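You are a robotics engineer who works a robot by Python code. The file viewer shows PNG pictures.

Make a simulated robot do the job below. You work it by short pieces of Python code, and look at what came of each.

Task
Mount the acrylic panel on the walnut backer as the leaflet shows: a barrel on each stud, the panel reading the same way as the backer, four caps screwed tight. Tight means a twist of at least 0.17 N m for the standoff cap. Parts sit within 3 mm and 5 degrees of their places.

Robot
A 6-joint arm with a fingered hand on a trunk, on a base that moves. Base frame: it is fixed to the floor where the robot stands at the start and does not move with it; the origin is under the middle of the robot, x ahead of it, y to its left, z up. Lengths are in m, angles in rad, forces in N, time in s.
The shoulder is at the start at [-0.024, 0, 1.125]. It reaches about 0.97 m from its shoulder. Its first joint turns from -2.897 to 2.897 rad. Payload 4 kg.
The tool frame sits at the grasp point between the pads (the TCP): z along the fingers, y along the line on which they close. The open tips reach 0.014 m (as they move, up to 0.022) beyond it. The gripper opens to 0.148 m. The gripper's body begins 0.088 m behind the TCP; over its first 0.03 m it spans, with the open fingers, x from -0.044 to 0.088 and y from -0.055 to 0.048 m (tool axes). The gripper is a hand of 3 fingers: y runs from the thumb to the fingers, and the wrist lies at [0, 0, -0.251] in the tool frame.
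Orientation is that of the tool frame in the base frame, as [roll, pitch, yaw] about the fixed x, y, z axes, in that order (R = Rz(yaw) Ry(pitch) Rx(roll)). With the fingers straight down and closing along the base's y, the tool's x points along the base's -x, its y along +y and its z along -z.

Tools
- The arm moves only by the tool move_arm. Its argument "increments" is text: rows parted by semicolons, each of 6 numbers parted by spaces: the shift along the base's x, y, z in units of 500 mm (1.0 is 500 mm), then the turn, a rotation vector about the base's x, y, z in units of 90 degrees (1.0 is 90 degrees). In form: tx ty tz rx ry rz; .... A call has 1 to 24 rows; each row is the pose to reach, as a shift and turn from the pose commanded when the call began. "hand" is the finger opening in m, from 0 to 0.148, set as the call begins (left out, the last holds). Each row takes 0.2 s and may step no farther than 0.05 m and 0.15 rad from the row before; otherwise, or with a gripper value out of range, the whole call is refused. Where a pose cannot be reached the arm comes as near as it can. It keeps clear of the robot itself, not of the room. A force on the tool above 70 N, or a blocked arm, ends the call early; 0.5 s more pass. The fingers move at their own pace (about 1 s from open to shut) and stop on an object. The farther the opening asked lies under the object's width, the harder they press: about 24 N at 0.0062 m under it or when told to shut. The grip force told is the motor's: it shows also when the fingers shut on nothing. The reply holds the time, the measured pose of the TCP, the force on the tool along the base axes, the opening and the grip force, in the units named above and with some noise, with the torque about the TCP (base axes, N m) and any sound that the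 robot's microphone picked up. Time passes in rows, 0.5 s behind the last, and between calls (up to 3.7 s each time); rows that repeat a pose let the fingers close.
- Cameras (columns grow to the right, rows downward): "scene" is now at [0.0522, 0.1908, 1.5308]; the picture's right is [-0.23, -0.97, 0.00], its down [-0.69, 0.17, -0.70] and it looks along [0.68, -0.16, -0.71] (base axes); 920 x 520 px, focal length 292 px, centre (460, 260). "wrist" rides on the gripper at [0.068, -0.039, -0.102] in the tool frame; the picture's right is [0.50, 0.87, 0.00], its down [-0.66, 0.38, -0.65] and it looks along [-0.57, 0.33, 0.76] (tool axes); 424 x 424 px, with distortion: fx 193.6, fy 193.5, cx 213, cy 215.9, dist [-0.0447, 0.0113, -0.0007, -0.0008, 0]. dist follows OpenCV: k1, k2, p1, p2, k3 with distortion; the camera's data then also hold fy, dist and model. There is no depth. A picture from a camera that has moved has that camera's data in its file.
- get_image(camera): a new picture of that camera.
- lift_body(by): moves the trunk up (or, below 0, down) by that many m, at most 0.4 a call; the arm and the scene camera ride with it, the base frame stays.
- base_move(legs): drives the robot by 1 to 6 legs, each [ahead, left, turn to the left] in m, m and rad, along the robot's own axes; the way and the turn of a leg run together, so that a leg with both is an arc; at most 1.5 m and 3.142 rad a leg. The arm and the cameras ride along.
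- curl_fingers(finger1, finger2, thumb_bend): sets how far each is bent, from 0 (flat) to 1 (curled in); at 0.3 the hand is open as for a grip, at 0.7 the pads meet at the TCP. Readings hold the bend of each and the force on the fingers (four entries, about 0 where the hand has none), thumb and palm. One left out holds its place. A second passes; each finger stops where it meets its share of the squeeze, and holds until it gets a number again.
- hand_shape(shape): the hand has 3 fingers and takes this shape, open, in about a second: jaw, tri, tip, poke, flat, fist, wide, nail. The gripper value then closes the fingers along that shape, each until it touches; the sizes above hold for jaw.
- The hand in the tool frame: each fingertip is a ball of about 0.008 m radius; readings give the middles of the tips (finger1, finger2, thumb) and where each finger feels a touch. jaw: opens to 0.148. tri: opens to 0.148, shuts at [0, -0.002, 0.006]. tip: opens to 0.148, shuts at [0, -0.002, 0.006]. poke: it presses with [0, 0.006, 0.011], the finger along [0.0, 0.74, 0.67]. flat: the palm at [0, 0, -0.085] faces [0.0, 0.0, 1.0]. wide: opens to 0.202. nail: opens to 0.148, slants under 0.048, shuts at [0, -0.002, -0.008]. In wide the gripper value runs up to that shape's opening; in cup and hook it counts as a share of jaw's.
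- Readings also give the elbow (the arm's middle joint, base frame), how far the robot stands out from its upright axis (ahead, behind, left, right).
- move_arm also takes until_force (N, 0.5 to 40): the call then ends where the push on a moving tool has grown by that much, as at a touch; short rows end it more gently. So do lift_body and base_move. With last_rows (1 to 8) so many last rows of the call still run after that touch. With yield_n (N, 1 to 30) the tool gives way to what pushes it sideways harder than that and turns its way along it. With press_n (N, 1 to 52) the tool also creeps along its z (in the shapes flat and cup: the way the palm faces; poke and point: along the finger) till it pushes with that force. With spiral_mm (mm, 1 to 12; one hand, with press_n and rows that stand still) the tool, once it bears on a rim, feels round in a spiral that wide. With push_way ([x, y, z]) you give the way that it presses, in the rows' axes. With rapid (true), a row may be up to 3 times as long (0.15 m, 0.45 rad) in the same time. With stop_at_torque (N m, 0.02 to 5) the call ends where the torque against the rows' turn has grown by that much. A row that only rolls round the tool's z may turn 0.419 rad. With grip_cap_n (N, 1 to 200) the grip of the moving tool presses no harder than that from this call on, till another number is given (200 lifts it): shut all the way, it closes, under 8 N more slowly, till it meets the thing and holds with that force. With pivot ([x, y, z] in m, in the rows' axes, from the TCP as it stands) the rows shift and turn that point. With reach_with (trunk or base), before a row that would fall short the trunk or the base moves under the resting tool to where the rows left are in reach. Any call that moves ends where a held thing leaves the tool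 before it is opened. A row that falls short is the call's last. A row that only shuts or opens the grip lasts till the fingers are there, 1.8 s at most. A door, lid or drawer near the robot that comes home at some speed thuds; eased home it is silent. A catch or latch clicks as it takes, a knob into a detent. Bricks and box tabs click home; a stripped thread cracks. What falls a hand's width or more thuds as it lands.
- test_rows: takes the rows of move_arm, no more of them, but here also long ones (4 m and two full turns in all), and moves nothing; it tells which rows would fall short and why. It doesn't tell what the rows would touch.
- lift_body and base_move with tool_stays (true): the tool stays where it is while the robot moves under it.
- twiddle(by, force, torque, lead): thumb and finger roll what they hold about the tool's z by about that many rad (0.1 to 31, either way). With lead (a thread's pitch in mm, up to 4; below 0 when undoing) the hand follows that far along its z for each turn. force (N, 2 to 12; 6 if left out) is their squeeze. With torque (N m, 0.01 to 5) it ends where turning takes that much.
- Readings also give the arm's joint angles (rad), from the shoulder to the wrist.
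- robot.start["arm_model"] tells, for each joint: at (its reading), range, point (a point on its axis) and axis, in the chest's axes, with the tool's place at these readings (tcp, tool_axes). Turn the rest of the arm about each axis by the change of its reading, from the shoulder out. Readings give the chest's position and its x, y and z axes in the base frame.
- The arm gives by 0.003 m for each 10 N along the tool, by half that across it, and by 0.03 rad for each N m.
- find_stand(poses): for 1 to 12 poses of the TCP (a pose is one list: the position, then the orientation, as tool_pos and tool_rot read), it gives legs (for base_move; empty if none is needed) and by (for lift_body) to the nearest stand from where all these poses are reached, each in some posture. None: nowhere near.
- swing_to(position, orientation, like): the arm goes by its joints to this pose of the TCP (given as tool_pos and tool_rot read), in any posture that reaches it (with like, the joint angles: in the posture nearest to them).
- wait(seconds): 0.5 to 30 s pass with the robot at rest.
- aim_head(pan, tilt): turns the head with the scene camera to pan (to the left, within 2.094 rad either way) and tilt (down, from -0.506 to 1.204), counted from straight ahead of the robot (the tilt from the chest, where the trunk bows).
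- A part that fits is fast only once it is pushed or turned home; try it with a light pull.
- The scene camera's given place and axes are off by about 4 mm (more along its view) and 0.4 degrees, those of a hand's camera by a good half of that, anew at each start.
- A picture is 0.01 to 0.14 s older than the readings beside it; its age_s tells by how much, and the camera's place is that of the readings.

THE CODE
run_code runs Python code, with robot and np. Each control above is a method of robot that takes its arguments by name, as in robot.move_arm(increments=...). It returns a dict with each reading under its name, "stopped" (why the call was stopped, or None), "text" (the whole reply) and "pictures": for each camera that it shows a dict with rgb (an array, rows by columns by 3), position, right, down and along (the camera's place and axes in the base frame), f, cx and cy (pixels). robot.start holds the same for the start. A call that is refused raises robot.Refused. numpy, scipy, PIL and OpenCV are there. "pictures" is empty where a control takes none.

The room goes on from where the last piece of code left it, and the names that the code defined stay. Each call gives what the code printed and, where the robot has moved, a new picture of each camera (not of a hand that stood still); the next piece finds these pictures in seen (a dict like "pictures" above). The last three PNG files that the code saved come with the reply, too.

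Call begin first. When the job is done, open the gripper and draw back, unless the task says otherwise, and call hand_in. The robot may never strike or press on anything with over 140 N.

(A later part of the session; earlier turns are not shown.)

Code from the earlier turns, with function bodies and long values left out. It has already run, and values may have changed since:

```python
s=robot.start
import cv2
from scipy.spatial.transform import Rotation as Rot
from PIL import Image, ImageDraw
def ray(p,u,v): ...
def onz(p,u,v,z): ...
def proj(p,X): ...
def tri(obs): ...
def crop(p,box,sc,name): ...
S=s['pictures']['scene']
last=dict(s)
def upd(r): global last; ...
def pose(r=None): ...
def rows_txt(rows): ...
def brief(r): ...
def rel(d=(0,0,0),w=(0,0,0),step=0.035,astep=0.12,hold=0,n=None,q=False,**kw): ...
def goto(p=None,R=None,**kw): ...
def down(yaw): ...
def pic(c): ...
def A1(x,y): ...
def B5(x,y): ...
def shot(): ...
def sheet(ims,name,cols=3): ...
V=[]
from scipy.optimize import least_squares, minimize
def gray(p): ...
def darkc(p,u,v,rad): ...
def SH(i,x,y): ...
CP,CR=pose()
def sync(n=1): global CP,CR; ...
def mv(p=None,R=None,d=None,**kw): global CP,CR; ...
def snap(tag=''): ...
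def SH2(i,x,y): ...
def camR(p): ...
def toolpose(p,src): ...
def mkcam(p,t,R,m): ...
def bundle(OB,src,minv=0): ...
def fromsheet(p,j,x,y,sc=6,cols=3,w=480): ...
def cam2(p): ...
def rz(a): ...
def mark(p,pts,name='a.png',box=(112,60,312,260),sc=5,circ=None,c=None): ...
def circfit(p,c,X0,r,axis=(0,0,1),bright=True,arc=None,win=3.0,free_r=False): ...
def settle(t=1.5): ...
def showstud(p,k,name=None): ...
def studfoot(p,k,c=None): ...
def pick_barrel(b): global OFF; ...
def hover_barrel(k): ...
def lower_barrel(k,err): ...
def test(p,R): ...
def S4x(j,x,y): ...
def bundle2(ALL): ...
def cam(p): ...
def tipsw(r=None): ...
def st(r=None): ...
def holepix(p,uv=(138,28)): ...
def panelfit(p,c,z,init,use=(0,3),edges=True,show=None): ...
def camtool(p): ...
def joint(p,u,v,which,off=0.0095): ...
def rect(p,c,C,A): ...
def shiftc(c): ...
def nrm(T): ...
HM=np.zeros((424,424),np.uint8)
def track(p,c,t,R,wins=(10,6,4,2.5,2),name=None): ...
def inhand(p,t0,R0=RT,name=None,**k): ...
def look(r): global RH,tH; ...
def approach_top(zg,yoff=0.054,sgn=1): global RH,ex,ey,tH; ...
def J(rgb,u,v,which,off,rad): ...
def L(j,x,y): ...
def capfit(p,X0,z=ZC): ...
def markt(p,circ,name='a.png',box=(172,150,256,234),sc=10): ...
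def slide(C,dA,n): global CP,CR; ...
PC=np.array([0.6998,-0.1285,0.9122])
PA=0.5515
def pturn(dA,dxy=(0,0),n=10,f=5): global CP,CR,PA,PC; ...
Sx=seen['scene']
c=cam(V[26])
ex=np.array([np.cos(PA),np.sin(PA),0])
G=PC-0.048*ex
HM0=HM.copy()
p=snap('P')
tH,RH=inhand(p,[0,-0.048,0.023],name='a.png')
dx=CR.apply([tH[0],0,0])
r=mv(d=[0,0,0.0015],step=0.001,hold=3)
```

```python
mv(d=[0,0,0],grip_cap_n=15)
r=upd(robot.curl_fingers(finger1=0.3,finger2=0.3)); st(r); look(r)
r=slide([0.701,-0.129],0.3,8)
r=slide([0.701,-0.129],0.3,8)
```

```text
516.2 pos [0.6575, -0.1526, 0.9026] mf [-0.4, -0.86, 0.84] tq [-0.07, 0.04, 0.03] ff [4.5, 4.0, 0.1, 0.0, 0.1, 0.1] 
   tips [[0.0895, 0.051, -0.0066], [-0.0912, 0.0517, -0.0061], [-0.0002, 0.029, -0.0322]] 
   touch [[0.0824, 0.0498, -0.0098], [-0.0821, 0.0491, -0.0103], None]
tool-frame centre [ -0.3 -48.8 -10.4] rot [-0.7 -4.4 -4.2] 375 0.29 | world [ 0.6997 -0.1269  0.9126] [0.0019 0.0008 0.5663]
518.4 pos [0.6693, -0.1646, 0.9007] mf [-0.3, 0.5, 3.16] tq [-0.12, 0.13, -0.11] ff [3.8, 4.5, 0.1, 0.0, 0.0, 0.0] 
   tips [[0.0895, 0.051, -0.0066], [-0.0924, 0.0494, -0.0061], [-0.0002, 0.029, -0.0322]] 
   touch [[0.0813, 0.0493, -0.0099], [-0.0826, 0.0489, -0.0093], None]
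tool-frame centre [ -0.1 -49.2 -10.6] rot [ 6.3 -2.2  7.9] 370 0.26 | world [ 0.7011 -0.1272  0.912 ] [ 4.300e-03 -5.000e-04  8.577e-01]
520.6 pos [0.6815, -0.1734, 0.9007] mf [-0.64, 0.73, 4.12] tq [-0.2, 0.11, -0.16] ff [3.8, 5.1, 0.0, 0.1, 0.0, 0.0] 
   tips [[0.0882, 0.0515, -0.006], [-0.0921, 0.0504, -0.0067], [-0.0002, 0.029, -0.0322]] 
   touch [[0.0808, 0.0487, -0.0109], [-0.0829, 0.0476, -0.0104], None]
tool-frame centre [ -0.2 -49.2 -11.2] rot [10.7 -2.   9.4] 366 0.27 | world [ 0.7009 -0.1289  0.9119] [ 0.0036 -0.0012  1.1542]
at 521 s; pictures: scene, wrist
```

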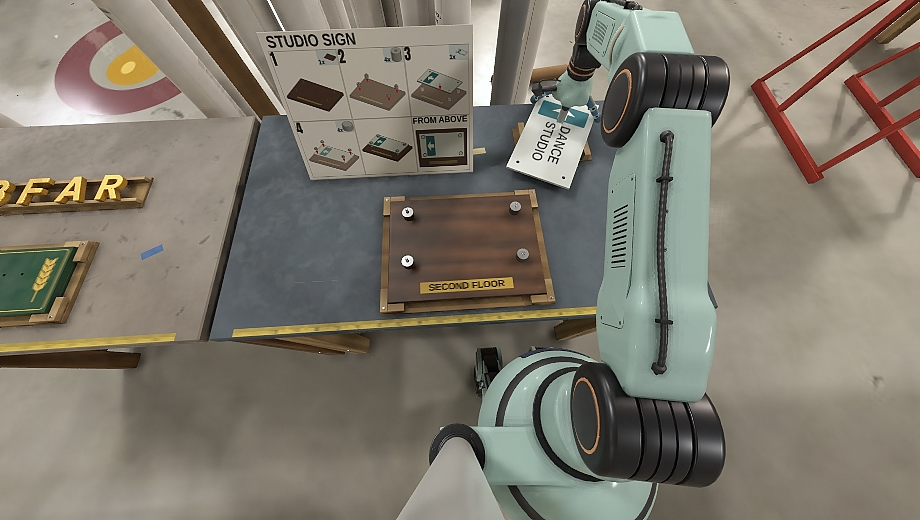

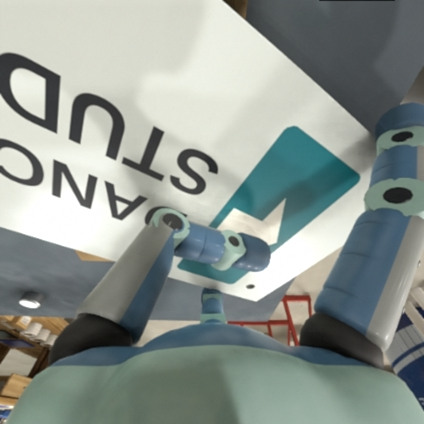

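```python
def ease(target=0.8):
    fz=last.get('mean force',[0,0,0])[2]
    if fz>2.0 and tH[2]<-0.008:
        r=mv(d=[0,0,min(0.0015,(fz-target)*0.0005)],n=1,hold=2); print('ease',r.get('mean force'))
for i in range(4):
    ease(); r=slide([0.701,-0.130],0.28,8)
    if r['stopped'] or tH[2]>-0.006: break
```

```text
ease [-0.77, 0.79, 2.31]
523.5 pos [0.6952, -0.1781, 0.903] mf [-0.99, 0.3, 3.57] tq [-0.14, 0.04, -0.14] ff [3.4, 4.3, 0.0, 0.0, 0.1, 0.0] 
   tips [[0.0887, 0.0513, -0.0044], [-0.0914, 0.0502, -0.0061], [-0.0002, 0.029, -0.0322]] 
   touch [[0.0812, 0.048, -0.0093], [-0.0829, 0.0484, -0.0076], None]
tool-frame centre [ -0.3 -49.7  -9.9] rot [ 7.8 -0.8 12.3] 373 0.29 | world [ 0.7019 -0.129   0.9125] [ 0.0031 -0.0019  1.4322]
ease [-1.28, 0.11, 2.22]
526.4 pos [0.7094, -0.1779, 0.9039] mf [-0.03, 0.76, 2.19] tq [-0.15, 0.01, -0.09] ff [3.2, 3.6, 0.0, 0.1, 0.0, 0.0] 
   tips [[0.0874, 0.0495, -0.0051], [-0.091, 0.0492, -0.0056], [0.0, 0.0287, -0.0321]] 
   touch [[0.0806, 0.0491, -0.0079], [-0.0833, 0.0488, -0.0066], None]
tool-frame centre [  0.6 -50.2  -8. ] rot [ 4.3 -0.9 21. ] 387 0.28 | world [ 0.7033 -0.1287  0.9117] [5.400e-03 1.000e-04 1.697e+00]
ease [0.35, 0.27, 2.33]
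529.3 pos [0.721, -0.1757, 0.9055] mf [-0.33, -0.26, 2.14] tq [-0.12, -0.01, -0.06] ff [2.9, 3.7, 0.0, 0.0, 0.1, 0.0] 
   tips [[0.0874, 0.0495, -0.0051], [-0.091, 0.0492, -0.0056], [0.0, 0.0287, -0.0321]] 
   touch [[0.0815, 0.0497, -0.007], [-0.0838, 0.0498, -0.0058], None]
tool-frame centre [  1.3 -50.5  -6.9] rot [ 2.3 -0.7 29. ] 399 0.28 | world [ 0.7008 -0.1295  0.9124] [ 7.100e-03 -9.000e-04  1.977e+00]
531.7 pos [0.7342, -0.1693, 0.9049] mf [-1.06, 0.09, 2.96] tq [-0.2, -0.08, -0.09] ff [3.1, 4.1, 0.0, 0.0, 0.0, 0.1] 
   tips [[0.0874, 0.0495, -0.0051], [-0.091, 0.0492, -0.0056], [0.0, 0.0287, -0.0321]] 
   touch [[0.0798, 0.0489, -0.0069], [-0.0839, 0.0493, -0.0064], None]
tool-frame centre [  1.2 -50.8  -7.9] rot [10.6 -1.5 29.4] 393 0.29 | world [ 0.7022 -0.1295  0.9123] [ 0.0023 -0.0043  2.257 ]
at 532 s; pictures: scene, wrist
```

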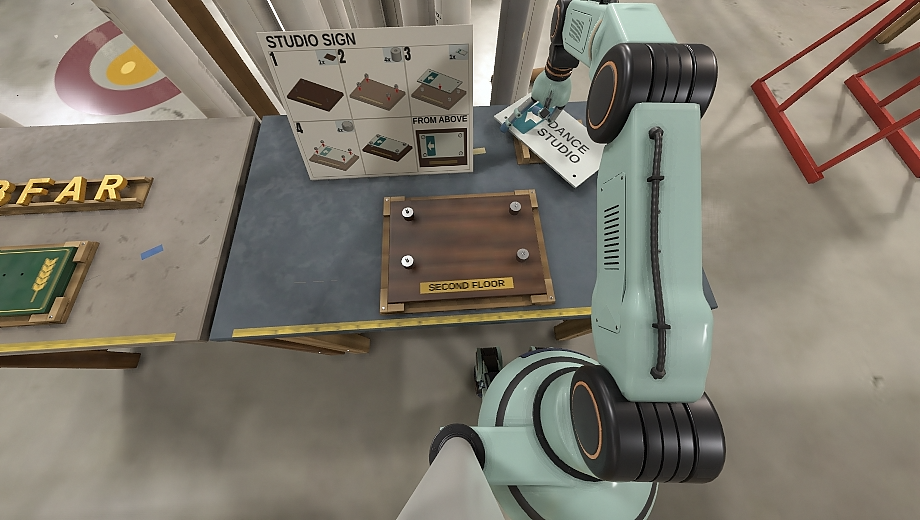

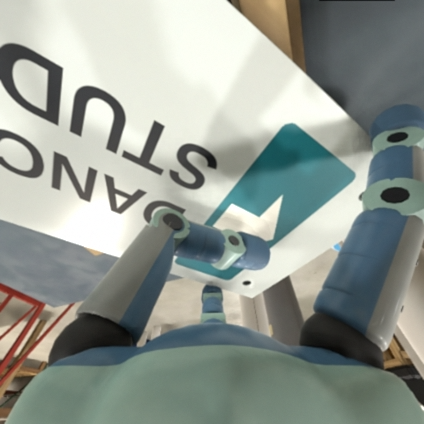

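```python
for i in range(3):
    r=slide([0.701,-0.130],0.316,8)
    if r['stopped'] or tH[2]>-0.004: break
```

```text
533.8 pos [0.7435, -0.1569, 0.9061] mf [-0.79, -0.43, 3.15] tq [-0.21, -0.04, -0.09] ff [2.8, 4.2, 0.0, 0.0, 0.1, 0.1] 
   tips [[0.0874, 0.0495, -0.0051], [-0.091, 0.0492, -0.0056], [0.0, 0.0287, -0.0321]] 
   touch [[0.08, 0.0489, -0.0066], [-0.0844, 0.0499, -0.0056], None]
tool-frame centre [  1.7 -50.7  -7.5] rot [ 7.4 -7.  35.5] 394 0.29 | world [ 0.7014 -0.1296  0.9126] [ 8.8000e-03 -1.0000e-03  2.5621e+00]
536.1 pos [0.7504, -0.1439, 0.9051] mf [-0.56, -0.77, 3.69] tq [-0.14, -0.16, -0.09] ff [2.8, 4.0, 0.0, 0.0, 0.0, 0.1] 
   tips [[0.0874, 0.0495, -0.0051], [-0.091, 0.0492, -0.0056], [0.0, 0.0287, -0.0321]] 
   touch [[0.0805, 0.0492, -0.0072], [-0.0837, 0.0494, -0.006], None]
tool-frame centre [  2.  -50.6  -7.5] rot [ 5.8 -5.1 39.7] 398 0.28 | world [ 0.7017 -0.1298  0.9122] [ 7.0000e-03 -1.6000e-03  2.8747e+00]
538.3 pos [0.7531, -0.128, 0.9056] mf [0.21, -0.64, 2.32] tq [-0.01, -0.1, -0.13] ff [2.9, 3.7, 0.1, 0.1, 0.1, 0.1] 
   tips [[0.0874, 0.0495, -0.0051], [-0.091, 0.0492, -0.0056], [0.0, 0.0287, -0.0321]] 
   touch [[0.0804, 0.0487, -0.0071], [-0.084, 0.0499, -0.0059], None]
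tool-frame centre [  2.5 -50.5  -7.3] rot [ 6.6 -0.  45.4] 401 0.26 | world [ 0.7023 -0.1297  0.9124] [ 6.4000e-03 -1.0000e-03 -3.0979e+00]
at 538 s; pictures: scene, wrist
```

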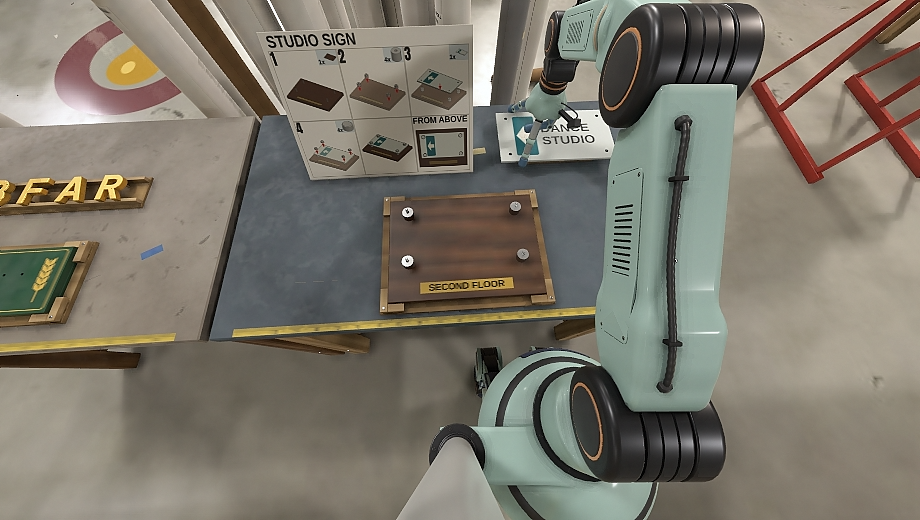

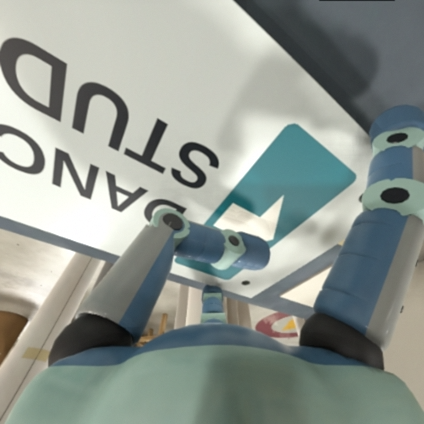

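```python
r=upd(robot.curl_fingers(finger1=0.03,finger2=0.03)); st(r); st(settle(1.0))
mv(d=[0,0,0.025],step=0.005)
PC=np.array([0.7023,-0.1297,0.9122]);PA=2*np.pi-3.0979
ex=np.array([np.cos(PA),np.sin(PA),0]); G=PC+0.05*ex
mv([G[0],G[1],0.925],down(PA-np.pi/2),step=0.02); settle(1.5)
p=snap('P'); tH,RH=inhand(p,[0,0.05,0.013]); st()
dx=CR.apply([tH[0],0,0])
r=mv([CP[0]+dx[0],CP[1]+dx[1],0.900],step=0.003,until_force=3,hold=2); st(r); tH[2]=-0.012; tH[0]=0; look(r)
r=upd(robot.curl_fingers(finger1=0.3,finger2=0.3)); st(r); st(settle(1.0)); look(last)
r=slide([0.683,-0.083],0.016,16)
```

```text
539.6 pos [0.7512, -0.1268, 0.9036] mf [0.22, -0.09, 0.49] tq [-0.02, 0.01, 0.02] ff [0.0, 0.0, 0.0, 0.1, 0.0, 0.0] 
   tips [[0.0957, 0.0559, -0.0125], [-0.0975, 0.0554, -0.0129], [0.0005, 0.0298, -0.0337]] 
   touch None
540.6 pos [0.7512, -0.1268, 0.9036] mf [0.08, 0.19, -0.29] tq [-0.03, 0.03, 0.02] ff [0.0, 0.0, 0.0, 0.1, 0.0, 0.1] 
   tips [[0.1007, 0.0582, -0.0169], [-0.0975, 0.0554, -0.0129], [0.0005, 0.0298, -0.0337]] 
   touch None
84 read-cmd [-0.7  0.5 -0.3] [-2.  -0.7  1.5] cam-cmd [-0.4  0.8  0.2]
tool-frame centre [ 0.4 49.6 13.1] rot [0.3 0.  0.1] 586 0.1 | world [ 0.7014 -0.1288  0.9119] [ 2.3000e-03 -3.0000e-04 -3.0967e+00]
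545.5 pos [0.6516, -0.1314, 0.9247] mf [0.33, 0.06, 0.04] tq [0.0, 0.04, -0.06] ff [0.0, 0.0, 0.0, 0.1, 0.1, 0.0] 
   tips [[0.0969, 0.0558, -0.0135], [-0.0975, 0.0554, -0.0129], [-0.0001, 0.028, -0.0331]] 
   touch None
547.8 pos [0.6539, -0.1314, 0.8989] mf [-0.39, -0.61, -0.45] tq [0.02, 0.0, 0.02] ff [0.1, 0.0, 0.0, 0.0, 0.0, 0.0] 
   tips [[0.0969, 0.0558, -0.0135], [-0.0975, 0.0554, -0.0129], [-0.0001, 0.028, -0.0331]] 
   touch None
tool-frame centre [  0.2  48.1 -12.4] rot [-0.5  1.3 -0.2] 399 0.19 | world [ 0.7021 -0.1293  0.9114] [ 5.0000e-04  7.0000e-04 -3.0965e+00]
548.9 pos [0.6538, -0.1318, 0.902] mf [0.96, 0.28, 1.84] tq [0.07, -0.11, -0.08] ff [5.8, 5.6, 0.0, 0.0, 0.1, 0.1] 
   tips [[0.0911, 0.0508, -0.0074], [-0.0899, 0.05, -0.006], [0.0004, 0.0295, -0.0329]] 
   touch [[0.081, 0.0495, -0.0111], [-0.0822, 0.0496, -0.0105], None]
549.9 pos [0.6537, -0.1318, 0.902] mf [1.56, 0.12, 2.67] tq [0.04, -0.1, -0.03] ff [5.8, 5.5, 0.1, 0.1, 0.0, 0.1] 
   tips [[0.0911, 0.0508, -0.0074], [-0.0903, 0.0512, -0.0066], [-0.0003, 0.0288, -0.0315]] 
   touch [[0.0826, 0.0484, -0.0113], [-0.0827, 0.049, -0.0117], None]
tool-frame centre [  0.3  46.5 -10.9] rot [ 2.8  1.7 -3.4] 414 0.19 | world [ 0.7006 -0.1293  0.9126] [ 7.0000e-04  1.6000e-03 -3.0931e+00]
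553.7 pos [0.6368, -0.0856, 0.9008] mf [0.96, -1.49, 3.16] tq [-0.03, -0.15, -0.08] ff [4.4, 5.8, 0.0, 0.0, 0.0, 0.0] 
   tips [[0.089, 0.05, -0.0065], [-0.0909, 0.0499, -0.0077], [-0.0003, 0.0288, -0.0315]] 
   touch [[0.081, 0.049, -0.0103], [-0.0838, 0.0485, -0.0086], None]
tool-frame centre [ -1.2  46.5 -10.1] rot [ 4.2  5.8 -7. ] 412 0.19 | world [ 0.6836 -0.084   0.9121] [ 4.0000e-04  1.0000e-03 -3.0788e+00]
at 554 s; pictures: scene, wrist
```

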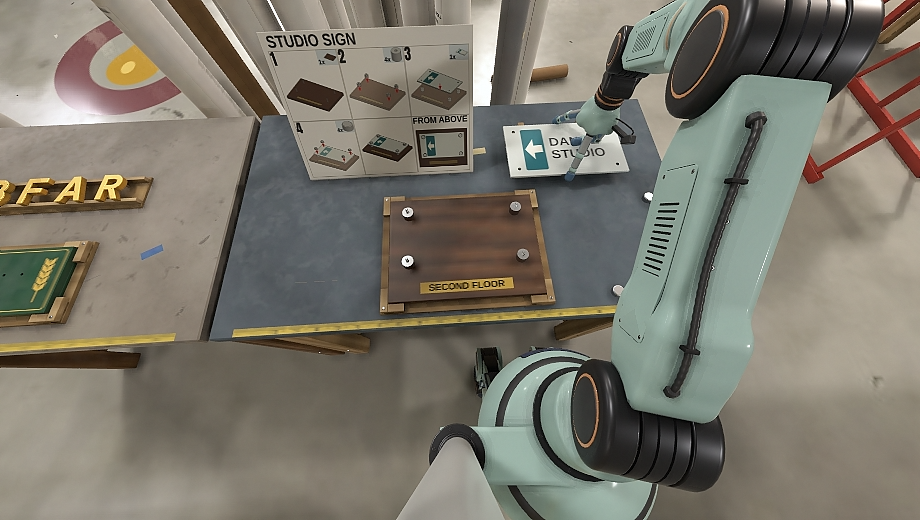

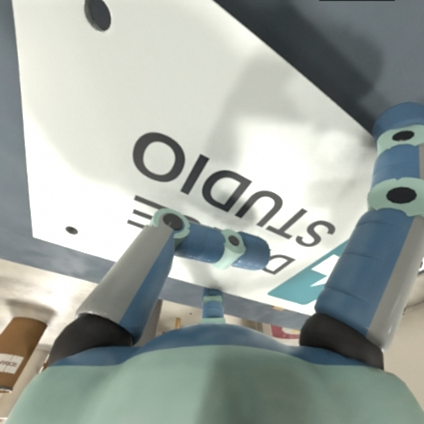

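```python
r=upd(robot.curl_fingers(finger1=0.03,finger2=0.03)); st(settle(1.0))
mv(d=[0,0,0.03],step=0.005); mv(d=[0,0,0.05],grip_cap_n=200)
upd(robot.hand_shape(shape='jaw')); settle(1); HM=HM0.copy()
p=snap('P'); t,R,n,e=track(p,cam(p),np.array([0.6836,-0.084,0.9121]),rz(-3.0788)); print(t,R.as_euler('xyz'),n,e); PC=t.copy(); PA=R.as_euler('xyz')[2]+2*np.pi
AM=s['arm_model']; JI=[0,1,3,4,5,6]
def fk(q,chestp,chestR):
    t=np.array(AM['tcp']);R=np.array(AM['tool_axes']).T; pts=[np.array(x) for x in AM['point']]
    for j in range(6,-1,-1):
        if j==2: continue
        Q=Rot.from_rotvec(np.array(AM['axis'][j])*(q[j]-AM['at'][j])).as_matrix(); o=np.array(AM['point'][j])
        t=o+Q@(t-o);R=Q@R
        for k in range(j+1,7): pts[k]=o+Q@(pts[k]-o)
    return chestp+chestR@t,Rot.from_matrix(chestR@R),[chestp+chestR@x for x in pts]
cp=np.array(last['chest position']);cR=np.array(last['chest axes']).T
print(fk(last['joint angles'],cp,cR)[0],last['tool_pos'],last['joint angles'])
RG=np.array(AM['range'])
def ik(P,R,cp,cR,q0):
    def f(x):
        q=np.zeros(7);q[JI]=x; t,Q,_=fk(q,cp,cR); return np.r_[t-P,(Q*R.inv()).as_rotvec()*0.3]
    o=least_squares(f,np.array(q0)[JI],xtol=1e-8); q=np.zeros(7);q[JI]=o.x
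    q[[4,6]]=(q[[4,6]]+np.pi)%(2*np.pi)-np.pi
    return q,np.linalg.norm(o.fun),np.min(np.minimum(q-RG[:,0],RG[:,1]-q)[JI])
def forkR(a,beta):
    f=np.array([np.sin(a),-np.cos(a),0]);up=np.array([0,0,1.]); z=f*np.cos(beta)-up*np.sin(beta); y=-up*np.cos(beta)-f*np.sin(beta)
    return Rot.from_matrix(np.stack([np.cross(y,z),y,z],1))
b0=np.array(last['robot x, y, heading'])
poses=[('pre',np.array([0.675,0.05,0.93]),forkR(0.063,0.13)),('pick',np.array([0.681,-0.045,0.93]),forkR(0.063,0.1)),('place',np.array([0.945,0.205,0.96]),forkR(0.06,0.03))]
for bx,by in [(0.5,0.72),(0.6,0.75),(0.81,0.75),(1.05,0.72),(1.12,0.68),(1.2,0.68)]:
    c2=cp+[bx-b0[0],by-b0[1],0]
    for nm,P,R in poses:
        q,e,m=ik(P,R,c2,cR,[0,0.5,0,1.8,0,-0.8,3.0]); q2,e2,m2=ik(P,R,c2,cR,[0,0.5,0,1.8,3.0,0.8,0])
        print(bx,by,nm,q[JI].round(2),round(e,3),'margin',round(m,2),'|',q2[JI][3:].round(2),round(m2,2))
```

```text
555.9 pos [0.6361, -0.0858, 0.8997] mf [0.02, 0.02, -0.04] tq [0.02, 0.0, -0.03] ff [0.1, 0.0, 0.0, 0.1, 0.1, 0.0] 
   tips [[0.0968, 0.0559, -0.0136], [-0.0945, 0.0547, -0.0123], [0.0, 0.0289, -0.034]] 
   touch None
85 read-cmd [0.5 0.5 1.4] [-7.1  1.2  0.5] cam-cmd [0.8 0.5 2.1]
[ 0.68291409 -0.08423009  0.91243725] [ 3.56170662e-03 -1.58614284e-03 -3.08029095e+00] 865 0.09847845681848871
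[ 0.63704626 -0.08550191  0.98295054] [0.6371, -0.0855, 0.9814] [0.192, 0.639, 0.0, 1.312, 0.03, 1.056, -1.836]
0.5 0.72 pre [-0.33  0.91  1.82  0.29 -1.18  3.02] 0.0 margin -0.02 | [-2.85  1.18 -0.12] 0.01
0.5 0.72 pick [-0.29  1.05  1.45  0.27 -0.97  2.97] 0.0 margin 0.03 | [-2.87  0.97 -0.17] -0.01
0.5 0.72 place [-0.95  1.    1.66  0.91 -1.37  2.76] 0.0 margin 0.24 | [-2.23  1.37 -0.38] 0.63
0.6 0.75 pre [-0.12  0.91  1.8   0.06 -1.15  3.11] 0.0 margin -0.1 | [-3.08  1.15 -0.03] -0.22
0.6 0.75 pick [-0.11  1.06  1.4   0.06 -0.93  3.09] 0.0 margin -0.09 | [-3.08  0.93 -0.05] -0.22
0.6 0.75 place [-0.78  0.92  1.88  0.72 -1.41  2.91] 0.0 margin 0.09 | [-2.42  1.41 -0.23] 0.44
0.81 0.75 pre [ 0.29  0.94  1.73 -0.4  -1.13 -2.97] 0.0 margin 0.03 | [2.74 1.13 0.17] 0.12
0.81 0.75 pick [ 0.24  1.09  1.34 -0.38 -0.92 -2.9 ] 0.0 margin 0.1 | [2.76 0.92 0.24] 0.1
0.81 0.75 place [-0.35  0.82  2.26  0.28 -1.62  3.12] 0.0 margin -0.12 | [-2.86  1.62 -0.02] 0.0
1.05 0.72 pre [ 0.7   1.11  1.32 -0.9  -1.08 -2.61] 0.0 margin 0.39 | [2.24 1.08 0.53] 0.62
1.05 0.72 pick [ 0.6   1.3   0.87 -0.92 -0.89 -2.43] 0.0 margin 0.57 | [2.22 0.89 0.71] 0.64
1.05 0.72 place [ 0.37  0.82  2.34 -0.43 -1.7   3.12] 0.0 margin -0.12 | [ 2.71  1.69 -0.02] 0.15
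1.12 0.68 pre [ 0.82  1.16  1.21 -1.04 -1.12 -2.51] 0.0 margin 0.49 | [2.1  1.12 0.63] 0.76
1.12 0.68 pick [ 0.72  1.36  0.76 -1.06 -0.94 -2.31] 0.0 margin 0.7 | [2.08 0.94 0.84] 0.7
1.12 0.68 place [ 0.61  0.84  2.34 -0.68 -1.7   3.11] 0.0 margin -0.11 | [ 2.46  1.7  -0.03] 0.22
1.2 0.68 pre [ 0.9   1.36  0.77 -1.22 -1.07 -2.23] 0.0 margin 0.7 | [1.92 1.07 0.91] 0.7
1.2 0.68 pick [ 0.79  1.61  0.21 -1.31 -0.85 -1.93] 0.023 margin 0.18 | [1.83 0.85 1.21] 0.18
1.2 0.68 place [ 0.79  0.86  2.18 -0.84 -1.61 -3.08] 0.0 margin -0.07 | [2.3  1.61 0.06] 0.38
at 561 s; pictures: scene, wrist
```

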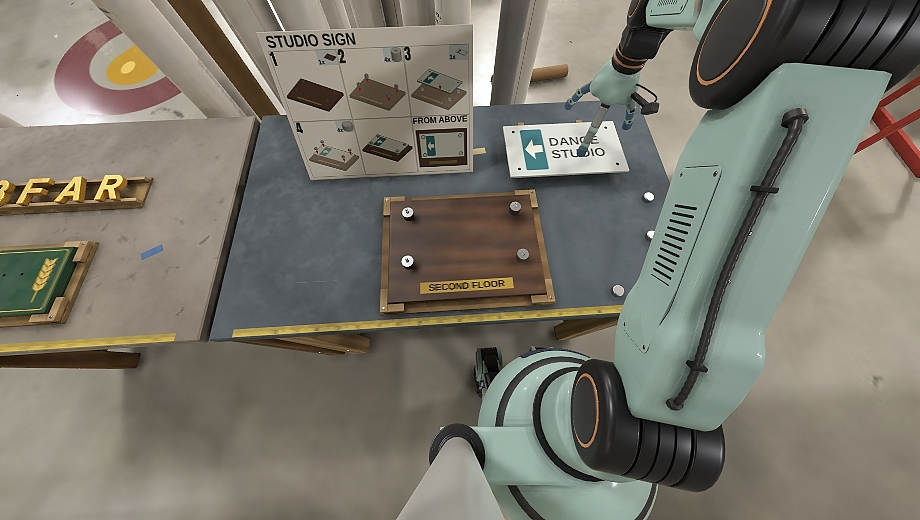

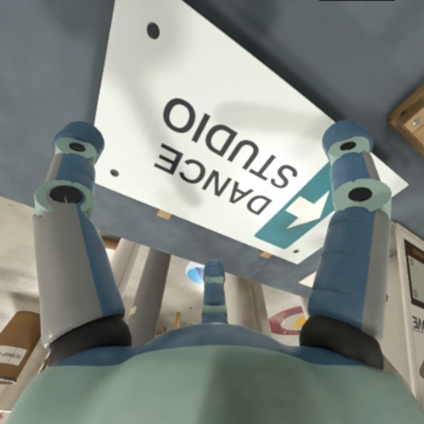

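```python
mv([0.60,0.02,1.18],down(0.8))
r=upd(robot.base_move(legs=[[-0.205,0,0],[0,0.36,0]])); print(r['stopped'],r['robot x, y, heading'],r['stands out'])
upd(robot.aim_head(pan=-0.65,tilt=0.95)); sync(2)
cp=np.array(last['chest position']);cR=np.array(last['chest axes']).T
for nm,P,R in poses+[('high',np.array([0.78,0.12,1.12]),forkR(0.063,0.13))]:
    q2,e2,m2=ik(P,R,cp,cR,[0.6,0.9,0,1.5,2.2,1.0,0.3]); print(nm,q2.round(2),round(e2,3),round(m2,2))
print(last['joint angles'],CP)
```

```text
None [1.1083, 0.6868, -1.572] [0.557, 0.278, 0.336, 0.26]
pre [0.81 1.14 0.   1.25 2.13 1.12 0.61] 0.0 0.73
pick [0.7  1.33 0.   0.81 2.11 0.94 0.8 ] 0.0 0.73
place [ 0.57  0.83  0.    2.36  2.5   1.71 -0.04] 0.0 0.21
high [0.8  0.52 0.   1.89 2.15 1.12 0.58] 0.0 0.67
[0.316, 0.229, 0.0, 1.424, 0.038, 1.36, -1.126] [0.9586 0.2181 1.1777]
at 570 s; pictures: scene, wrist
```

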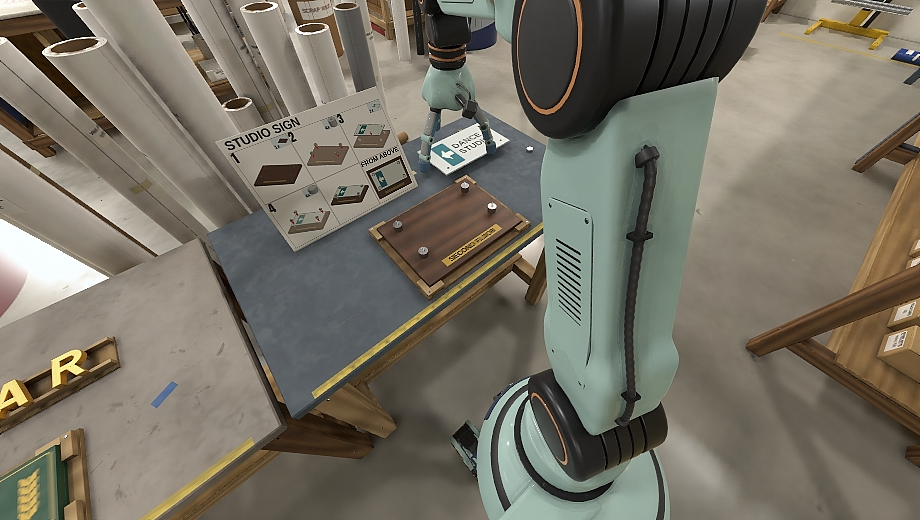

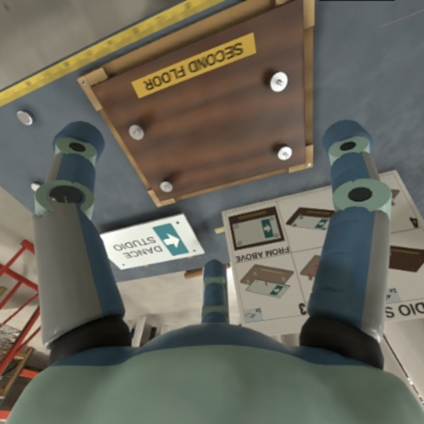

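```python
mv([0.76,0.22,1.18])
Ph=np.array([0.72,0.10,1.15]);Rh=forkR(0.063,0.13)
q2,e2,m2=ik(Ph,Rh,cp,cR,[0.8,0.52,0,1.89,2.15,1.12,0.58]); print(q2,e2)
r=upd(robot.swing_to(position=Ph.tolist(),orientation=Rh.as_euler('xyz').tolist(),like=q2.tolist())); print(r['text'])
CP,CR=Ph.copy(),Rh
r=upd(robot.curl_fingers(finger1=0.42,finger2=0.42,thumb_bend=0.6)); st(settle(1.5))
p=snap('fork')
Sx=pic('scene'); c=proj(Sx,CP-CR.apply([0,0,0.12]))[0]; crop(Sx,(int(c[0]-130),int(c[1]-100),int(c[0]+130),int(c[1]+100)),5,'a.png')
```

```text
[0.85405503 0.58858259 0.         1.65748455 2.01960387 1.0775294
 0.77153848] 3.913072545811529e-09
t: 574.1
tool_pos: [0.7185, 0.1001, 1.1508]
tool_rot: [-1.698, -0.002, -3.077]
wrist_force: [0.3, -0.5, -0.5]
wrist_torque: [-0.01, 0.01, 0.02]
finger_gap: 0.148
gripper_force: 0.0
shape: jaw
bend: [0.3, 0.3, 0.3]
finger forces: [0.0, 0.1, 0.0, 0.0, 0.0, 0.1]
fingertips: [[0.0717, 0.0401, 0.0073], [-0.0709, 0.0415, 0.0062], [-0.0002, -0.0819, 0.0061]]
joint angles: [0.855, 0.59, 0.0, 1.656, 2.021, 1.082, 0.77]
elbow: [0.927, 0.513, 1.3924]
trunk travel left (down, up): [-0.275, 0.042]
robot x, y, heading: [1.1081, 0.6867, -1.572]
stands out: [0.61, 0.278, 0.354, 0.488]
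chest position: [1.1063, 0.7385, 1.1298]
chest axes: [[0.0, -0.9912, -0.1321], [1.0, 0.0, -0.0001], [0.0001, -0.1321, 0.9912]]
head pan, tilt: [-0.651, 0.949]
576.9 pos [0.7185, 0.0999, 1.1505] mf [0.11, -0.1, -0.16] tq [0.03, 0.01, 0.0] ff [0.1, 0.0, 0.1, 0.1, 0.0, 0.1] 
   tips [[0.0517, 0.0308, 0.0063], [-0.0519, 0.0299, 0.0061], [-0.0001, -0.0256, 0.0056]] 
   touch None
86 read-cmd [-1.5 -0.1  0.5] [-2.9  1.8  1.6] cam-cmd [-0.2 -0.3 -0.8]
at 577 s; pictures: scene, wrist, a.png
```

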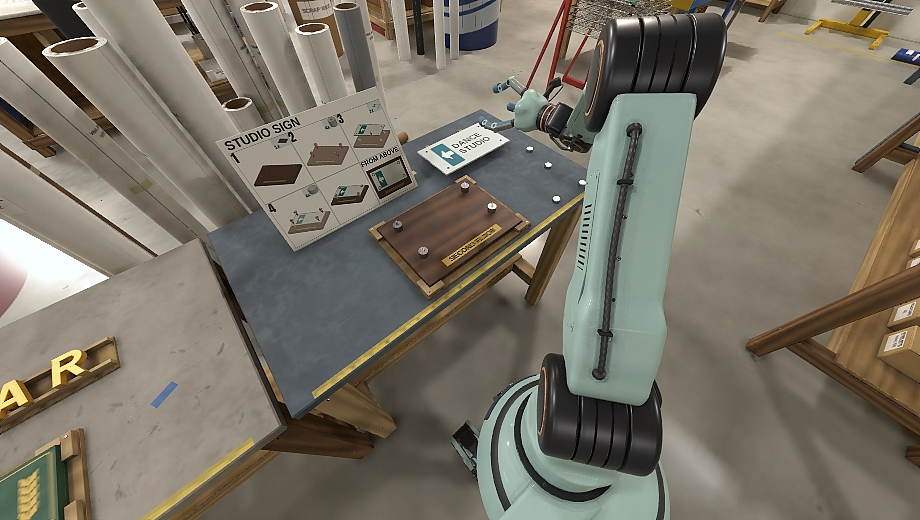

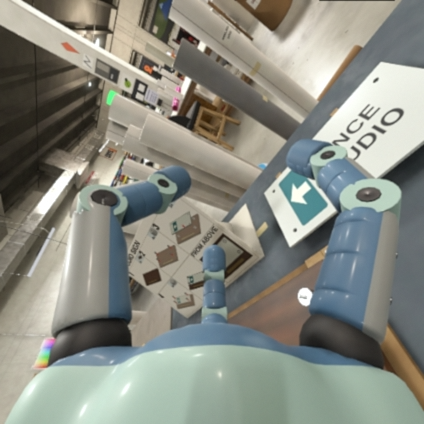

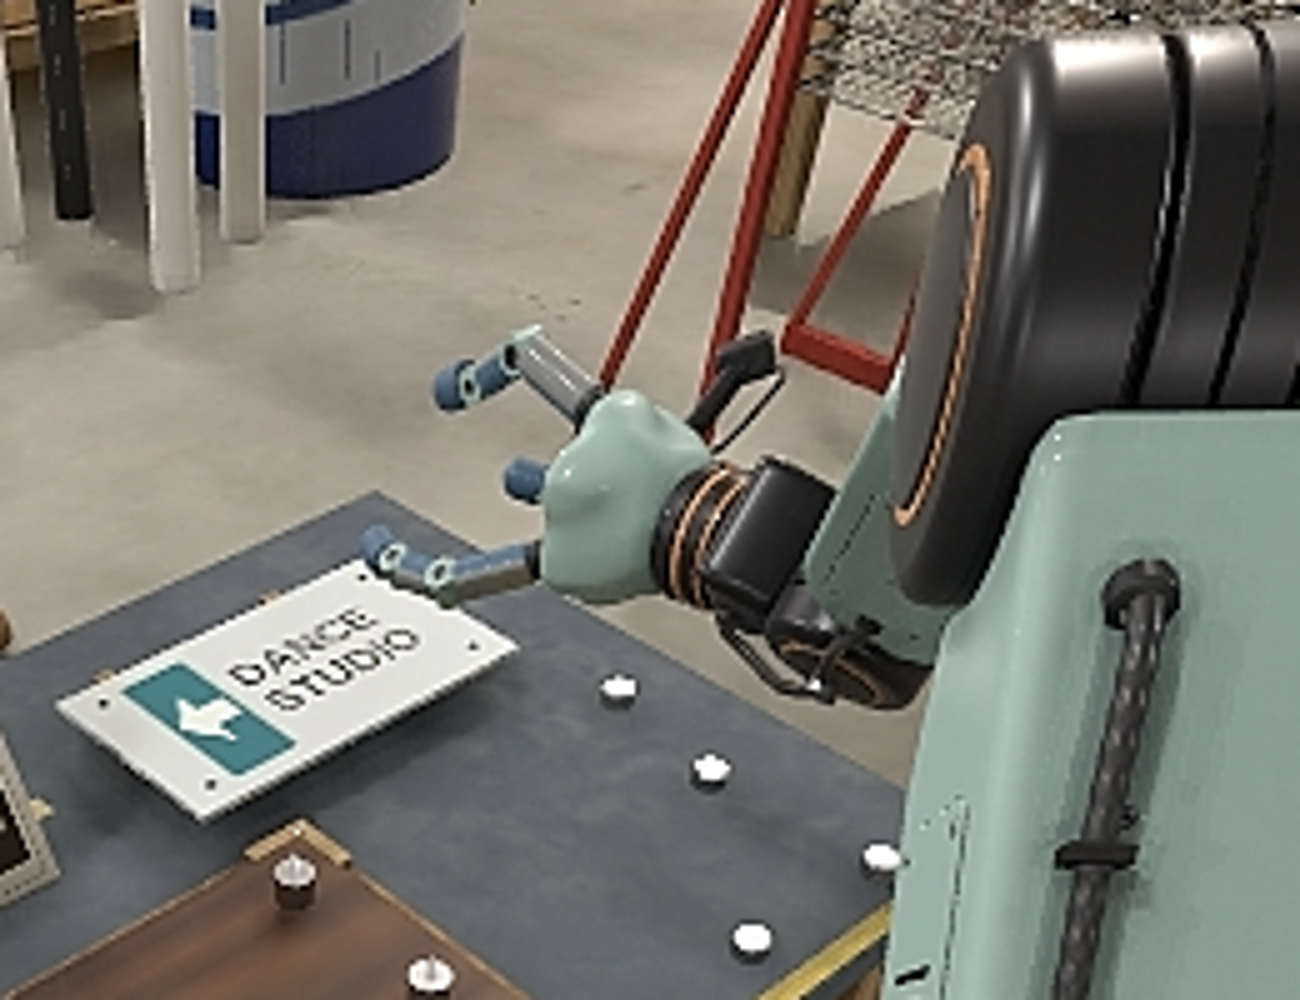

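```python
def wristcyl(q,cp,cR,r=0.04,hl=0.048):
    t,R,pts=fk(q,cp,cR); w=pts[5]; fa=w-pts[4]; z=R.apply([0,0,1]); ax=np.cross(fa,z); ax/=np.linalg.norm(ax); u=np.cross(ax,z)
    a=np.linspace(0,2*np.pi,60); ring=r*(np.outer(np.cos(a),z)+np.outer(np.sin(a),u))
    return np.vstack([w+hl*ax+ring,w-hl*ax+ring]),w,ax
def overlay(p,X,box,sc,name):
    im=Image.fromarray(p['rgb']).crop(box); im=im.resize((int(im.width*sc),int(im.height*sc)),Image.BICUBIC); d=ImageDraw.Draw(im)
    for u,v in (proj(p,X)-box[:2]+0.5)*sc-0.5: d.ellipse([u-1.5,v-1.5,u+1.5,v+1.5],fill='lime')
    im.save(name)
X,w,ax=wristcyl(s['joint angles'],np.array(s['chest position']),np.array(s['chest axes']).T)
overlay(S,X,(330,100,510,330),5,'a.png')
X,w,ax=wristcyl(last['joint angles'],cp,cR); overlay(Sx,X,(470,60,630,180),7,'b.png')
for b in (0.05,0.1,0.13,0.17,0.2):
    R=forkR(0.063,b); tipw=np.array([0.681,-0.052,0.896]); P=tipw-R.apply([0,0.03,0.006])
    q,e,m=ik(P,R,cp,cR,[0.7,1.3,0,0.8,2.1,0.9,0.8]); X,w,ax=wristcyl(q,cp,cR)
    print(b,'wrist',w.round(3),'ax',ax.round(2),'lowest',X[X[:,2].argmin()].round(3),'palm',(P+R.apply([0,0.048,-0.09]))[2].round(4),'pip bottom',((P+R.apply([0,0.0335,-0.05]))[2]-0.011).round(4))
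```

```text
0.05 wrist [0.665 0.202 0.939] ax [-0.71 -0.08  0.7 ] lowest [0.671 0.203 0.877] palm 0.8828 pip bottom 0.8843
0.1 wrist [0.665 0.2   0.952] ax [-0.68 -0.12  0.72] lowest [0.67  0.199 0.889] palm 0.8877 pip bottom 0.8871
0.13 wrist [0.665 0.198 0.959] ax [-0.66 -0.14  0.74] lowest [0.668 0.199 0.897] palm 0.8906 pip bottom 0.8888
0.17 wrist [0.665 0.195 0.969] ax [-0.63 -0.17  0.76] lowest [0.667 0.194 0.907] palm 0.8945 pip bottom 0.891
0.2 wrist [0.666 0.193 0.976] ax [-0.6  -0.2   0.77] lowest [0.665 0.194 0.914] palm 0.8974 pip bottom 0.8927
at 577 s; pictures: a.png, b.png
```

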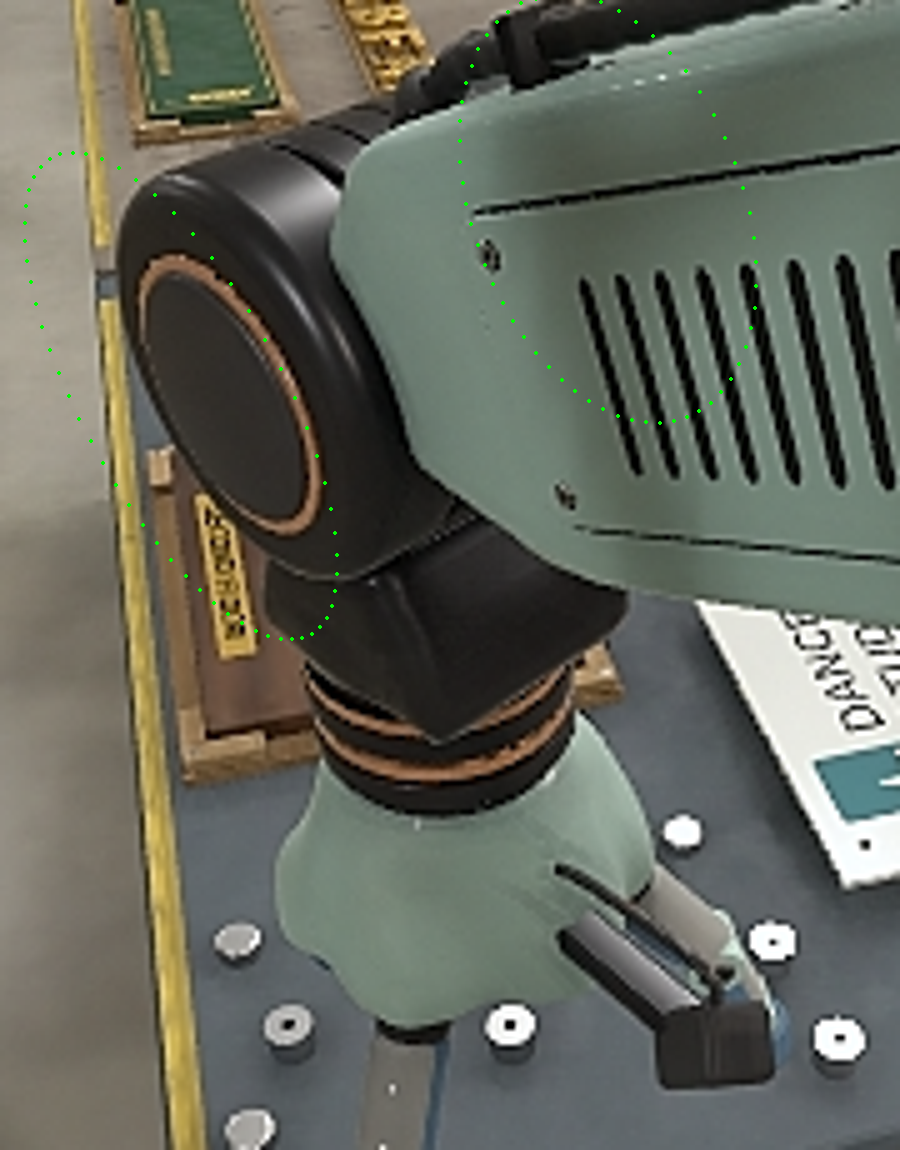

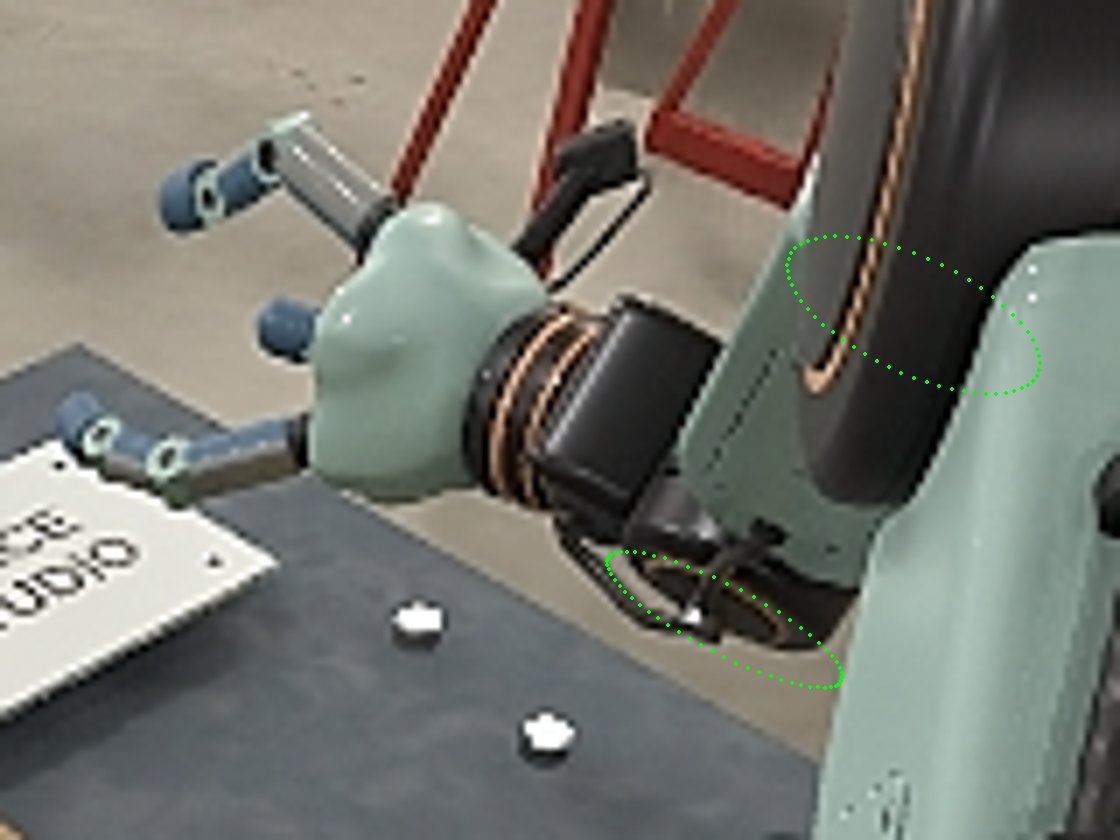

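```python
A0=PA-np.pi; BETA=0.11
fdir=np.array([np.sin(A0),-np.cos(A0),0]); lat=np.array([np.cos(A0),np.sin(A0),0])
TIP=np.array([0,0.0305,0.006])
def forkP(depth,z,beta=None,dl=0):
    R=forkR(A0,BETA if beta is None else beta); w=PC-fdir*(0.082-depth)+lat*dl; w[2]=z
    return w-R.apply(TIP),R
P,R=forkP(-0.025,1.02); mv(P,R)
P,R=forkP(-0.025,0.925); r=mv(P,R,step=0.012,until_force=4); settle(2)
HM=np.zeros((424,424),np.uint8)
p=snap('fork'); st()
t,R_,n,e=track(p,cam(p),PC,rz(PA),name='a.png'); print(t,R_.as_euler('xyz'),n,e)
Sx=pic('scene'); c=proj(Sx,CP-CR.apply([0,0,0.06]))[0]; crop(Sx,(int(c[0]-80),int(c[1]-60),int(c[0]+80),int(c[1]+60)),8,'b.png')
```

```text
87 read-cmd [-1.4  1.8 -0.7] [-0.   4.  -0.7] cam-cmd [-0.9  2.5  1. ]
585.2 pos [0.6748, 0.027, 0.9553] mf [0.34, 0.32, -0.4] tq [-0.04, 0.04, -0.04] ff [0.0, 0.0, 0.0, 0.1, 0.1, 0.0] 
   tips [[0.0517, 0.0308, 0.0063], [-0.0519, 0.0299, 0.0061], [-0.0001, -0.0256, 0.0056]] 
   touch None
[ 0.68256323 -0.08340921  0.91273158] [ 4.21036083e-03  1.68201802e-03 -3.08136797e+00] 971 0.10648136843646866
at 585 s; pictures: scene, wrist, a.png, b.png
```

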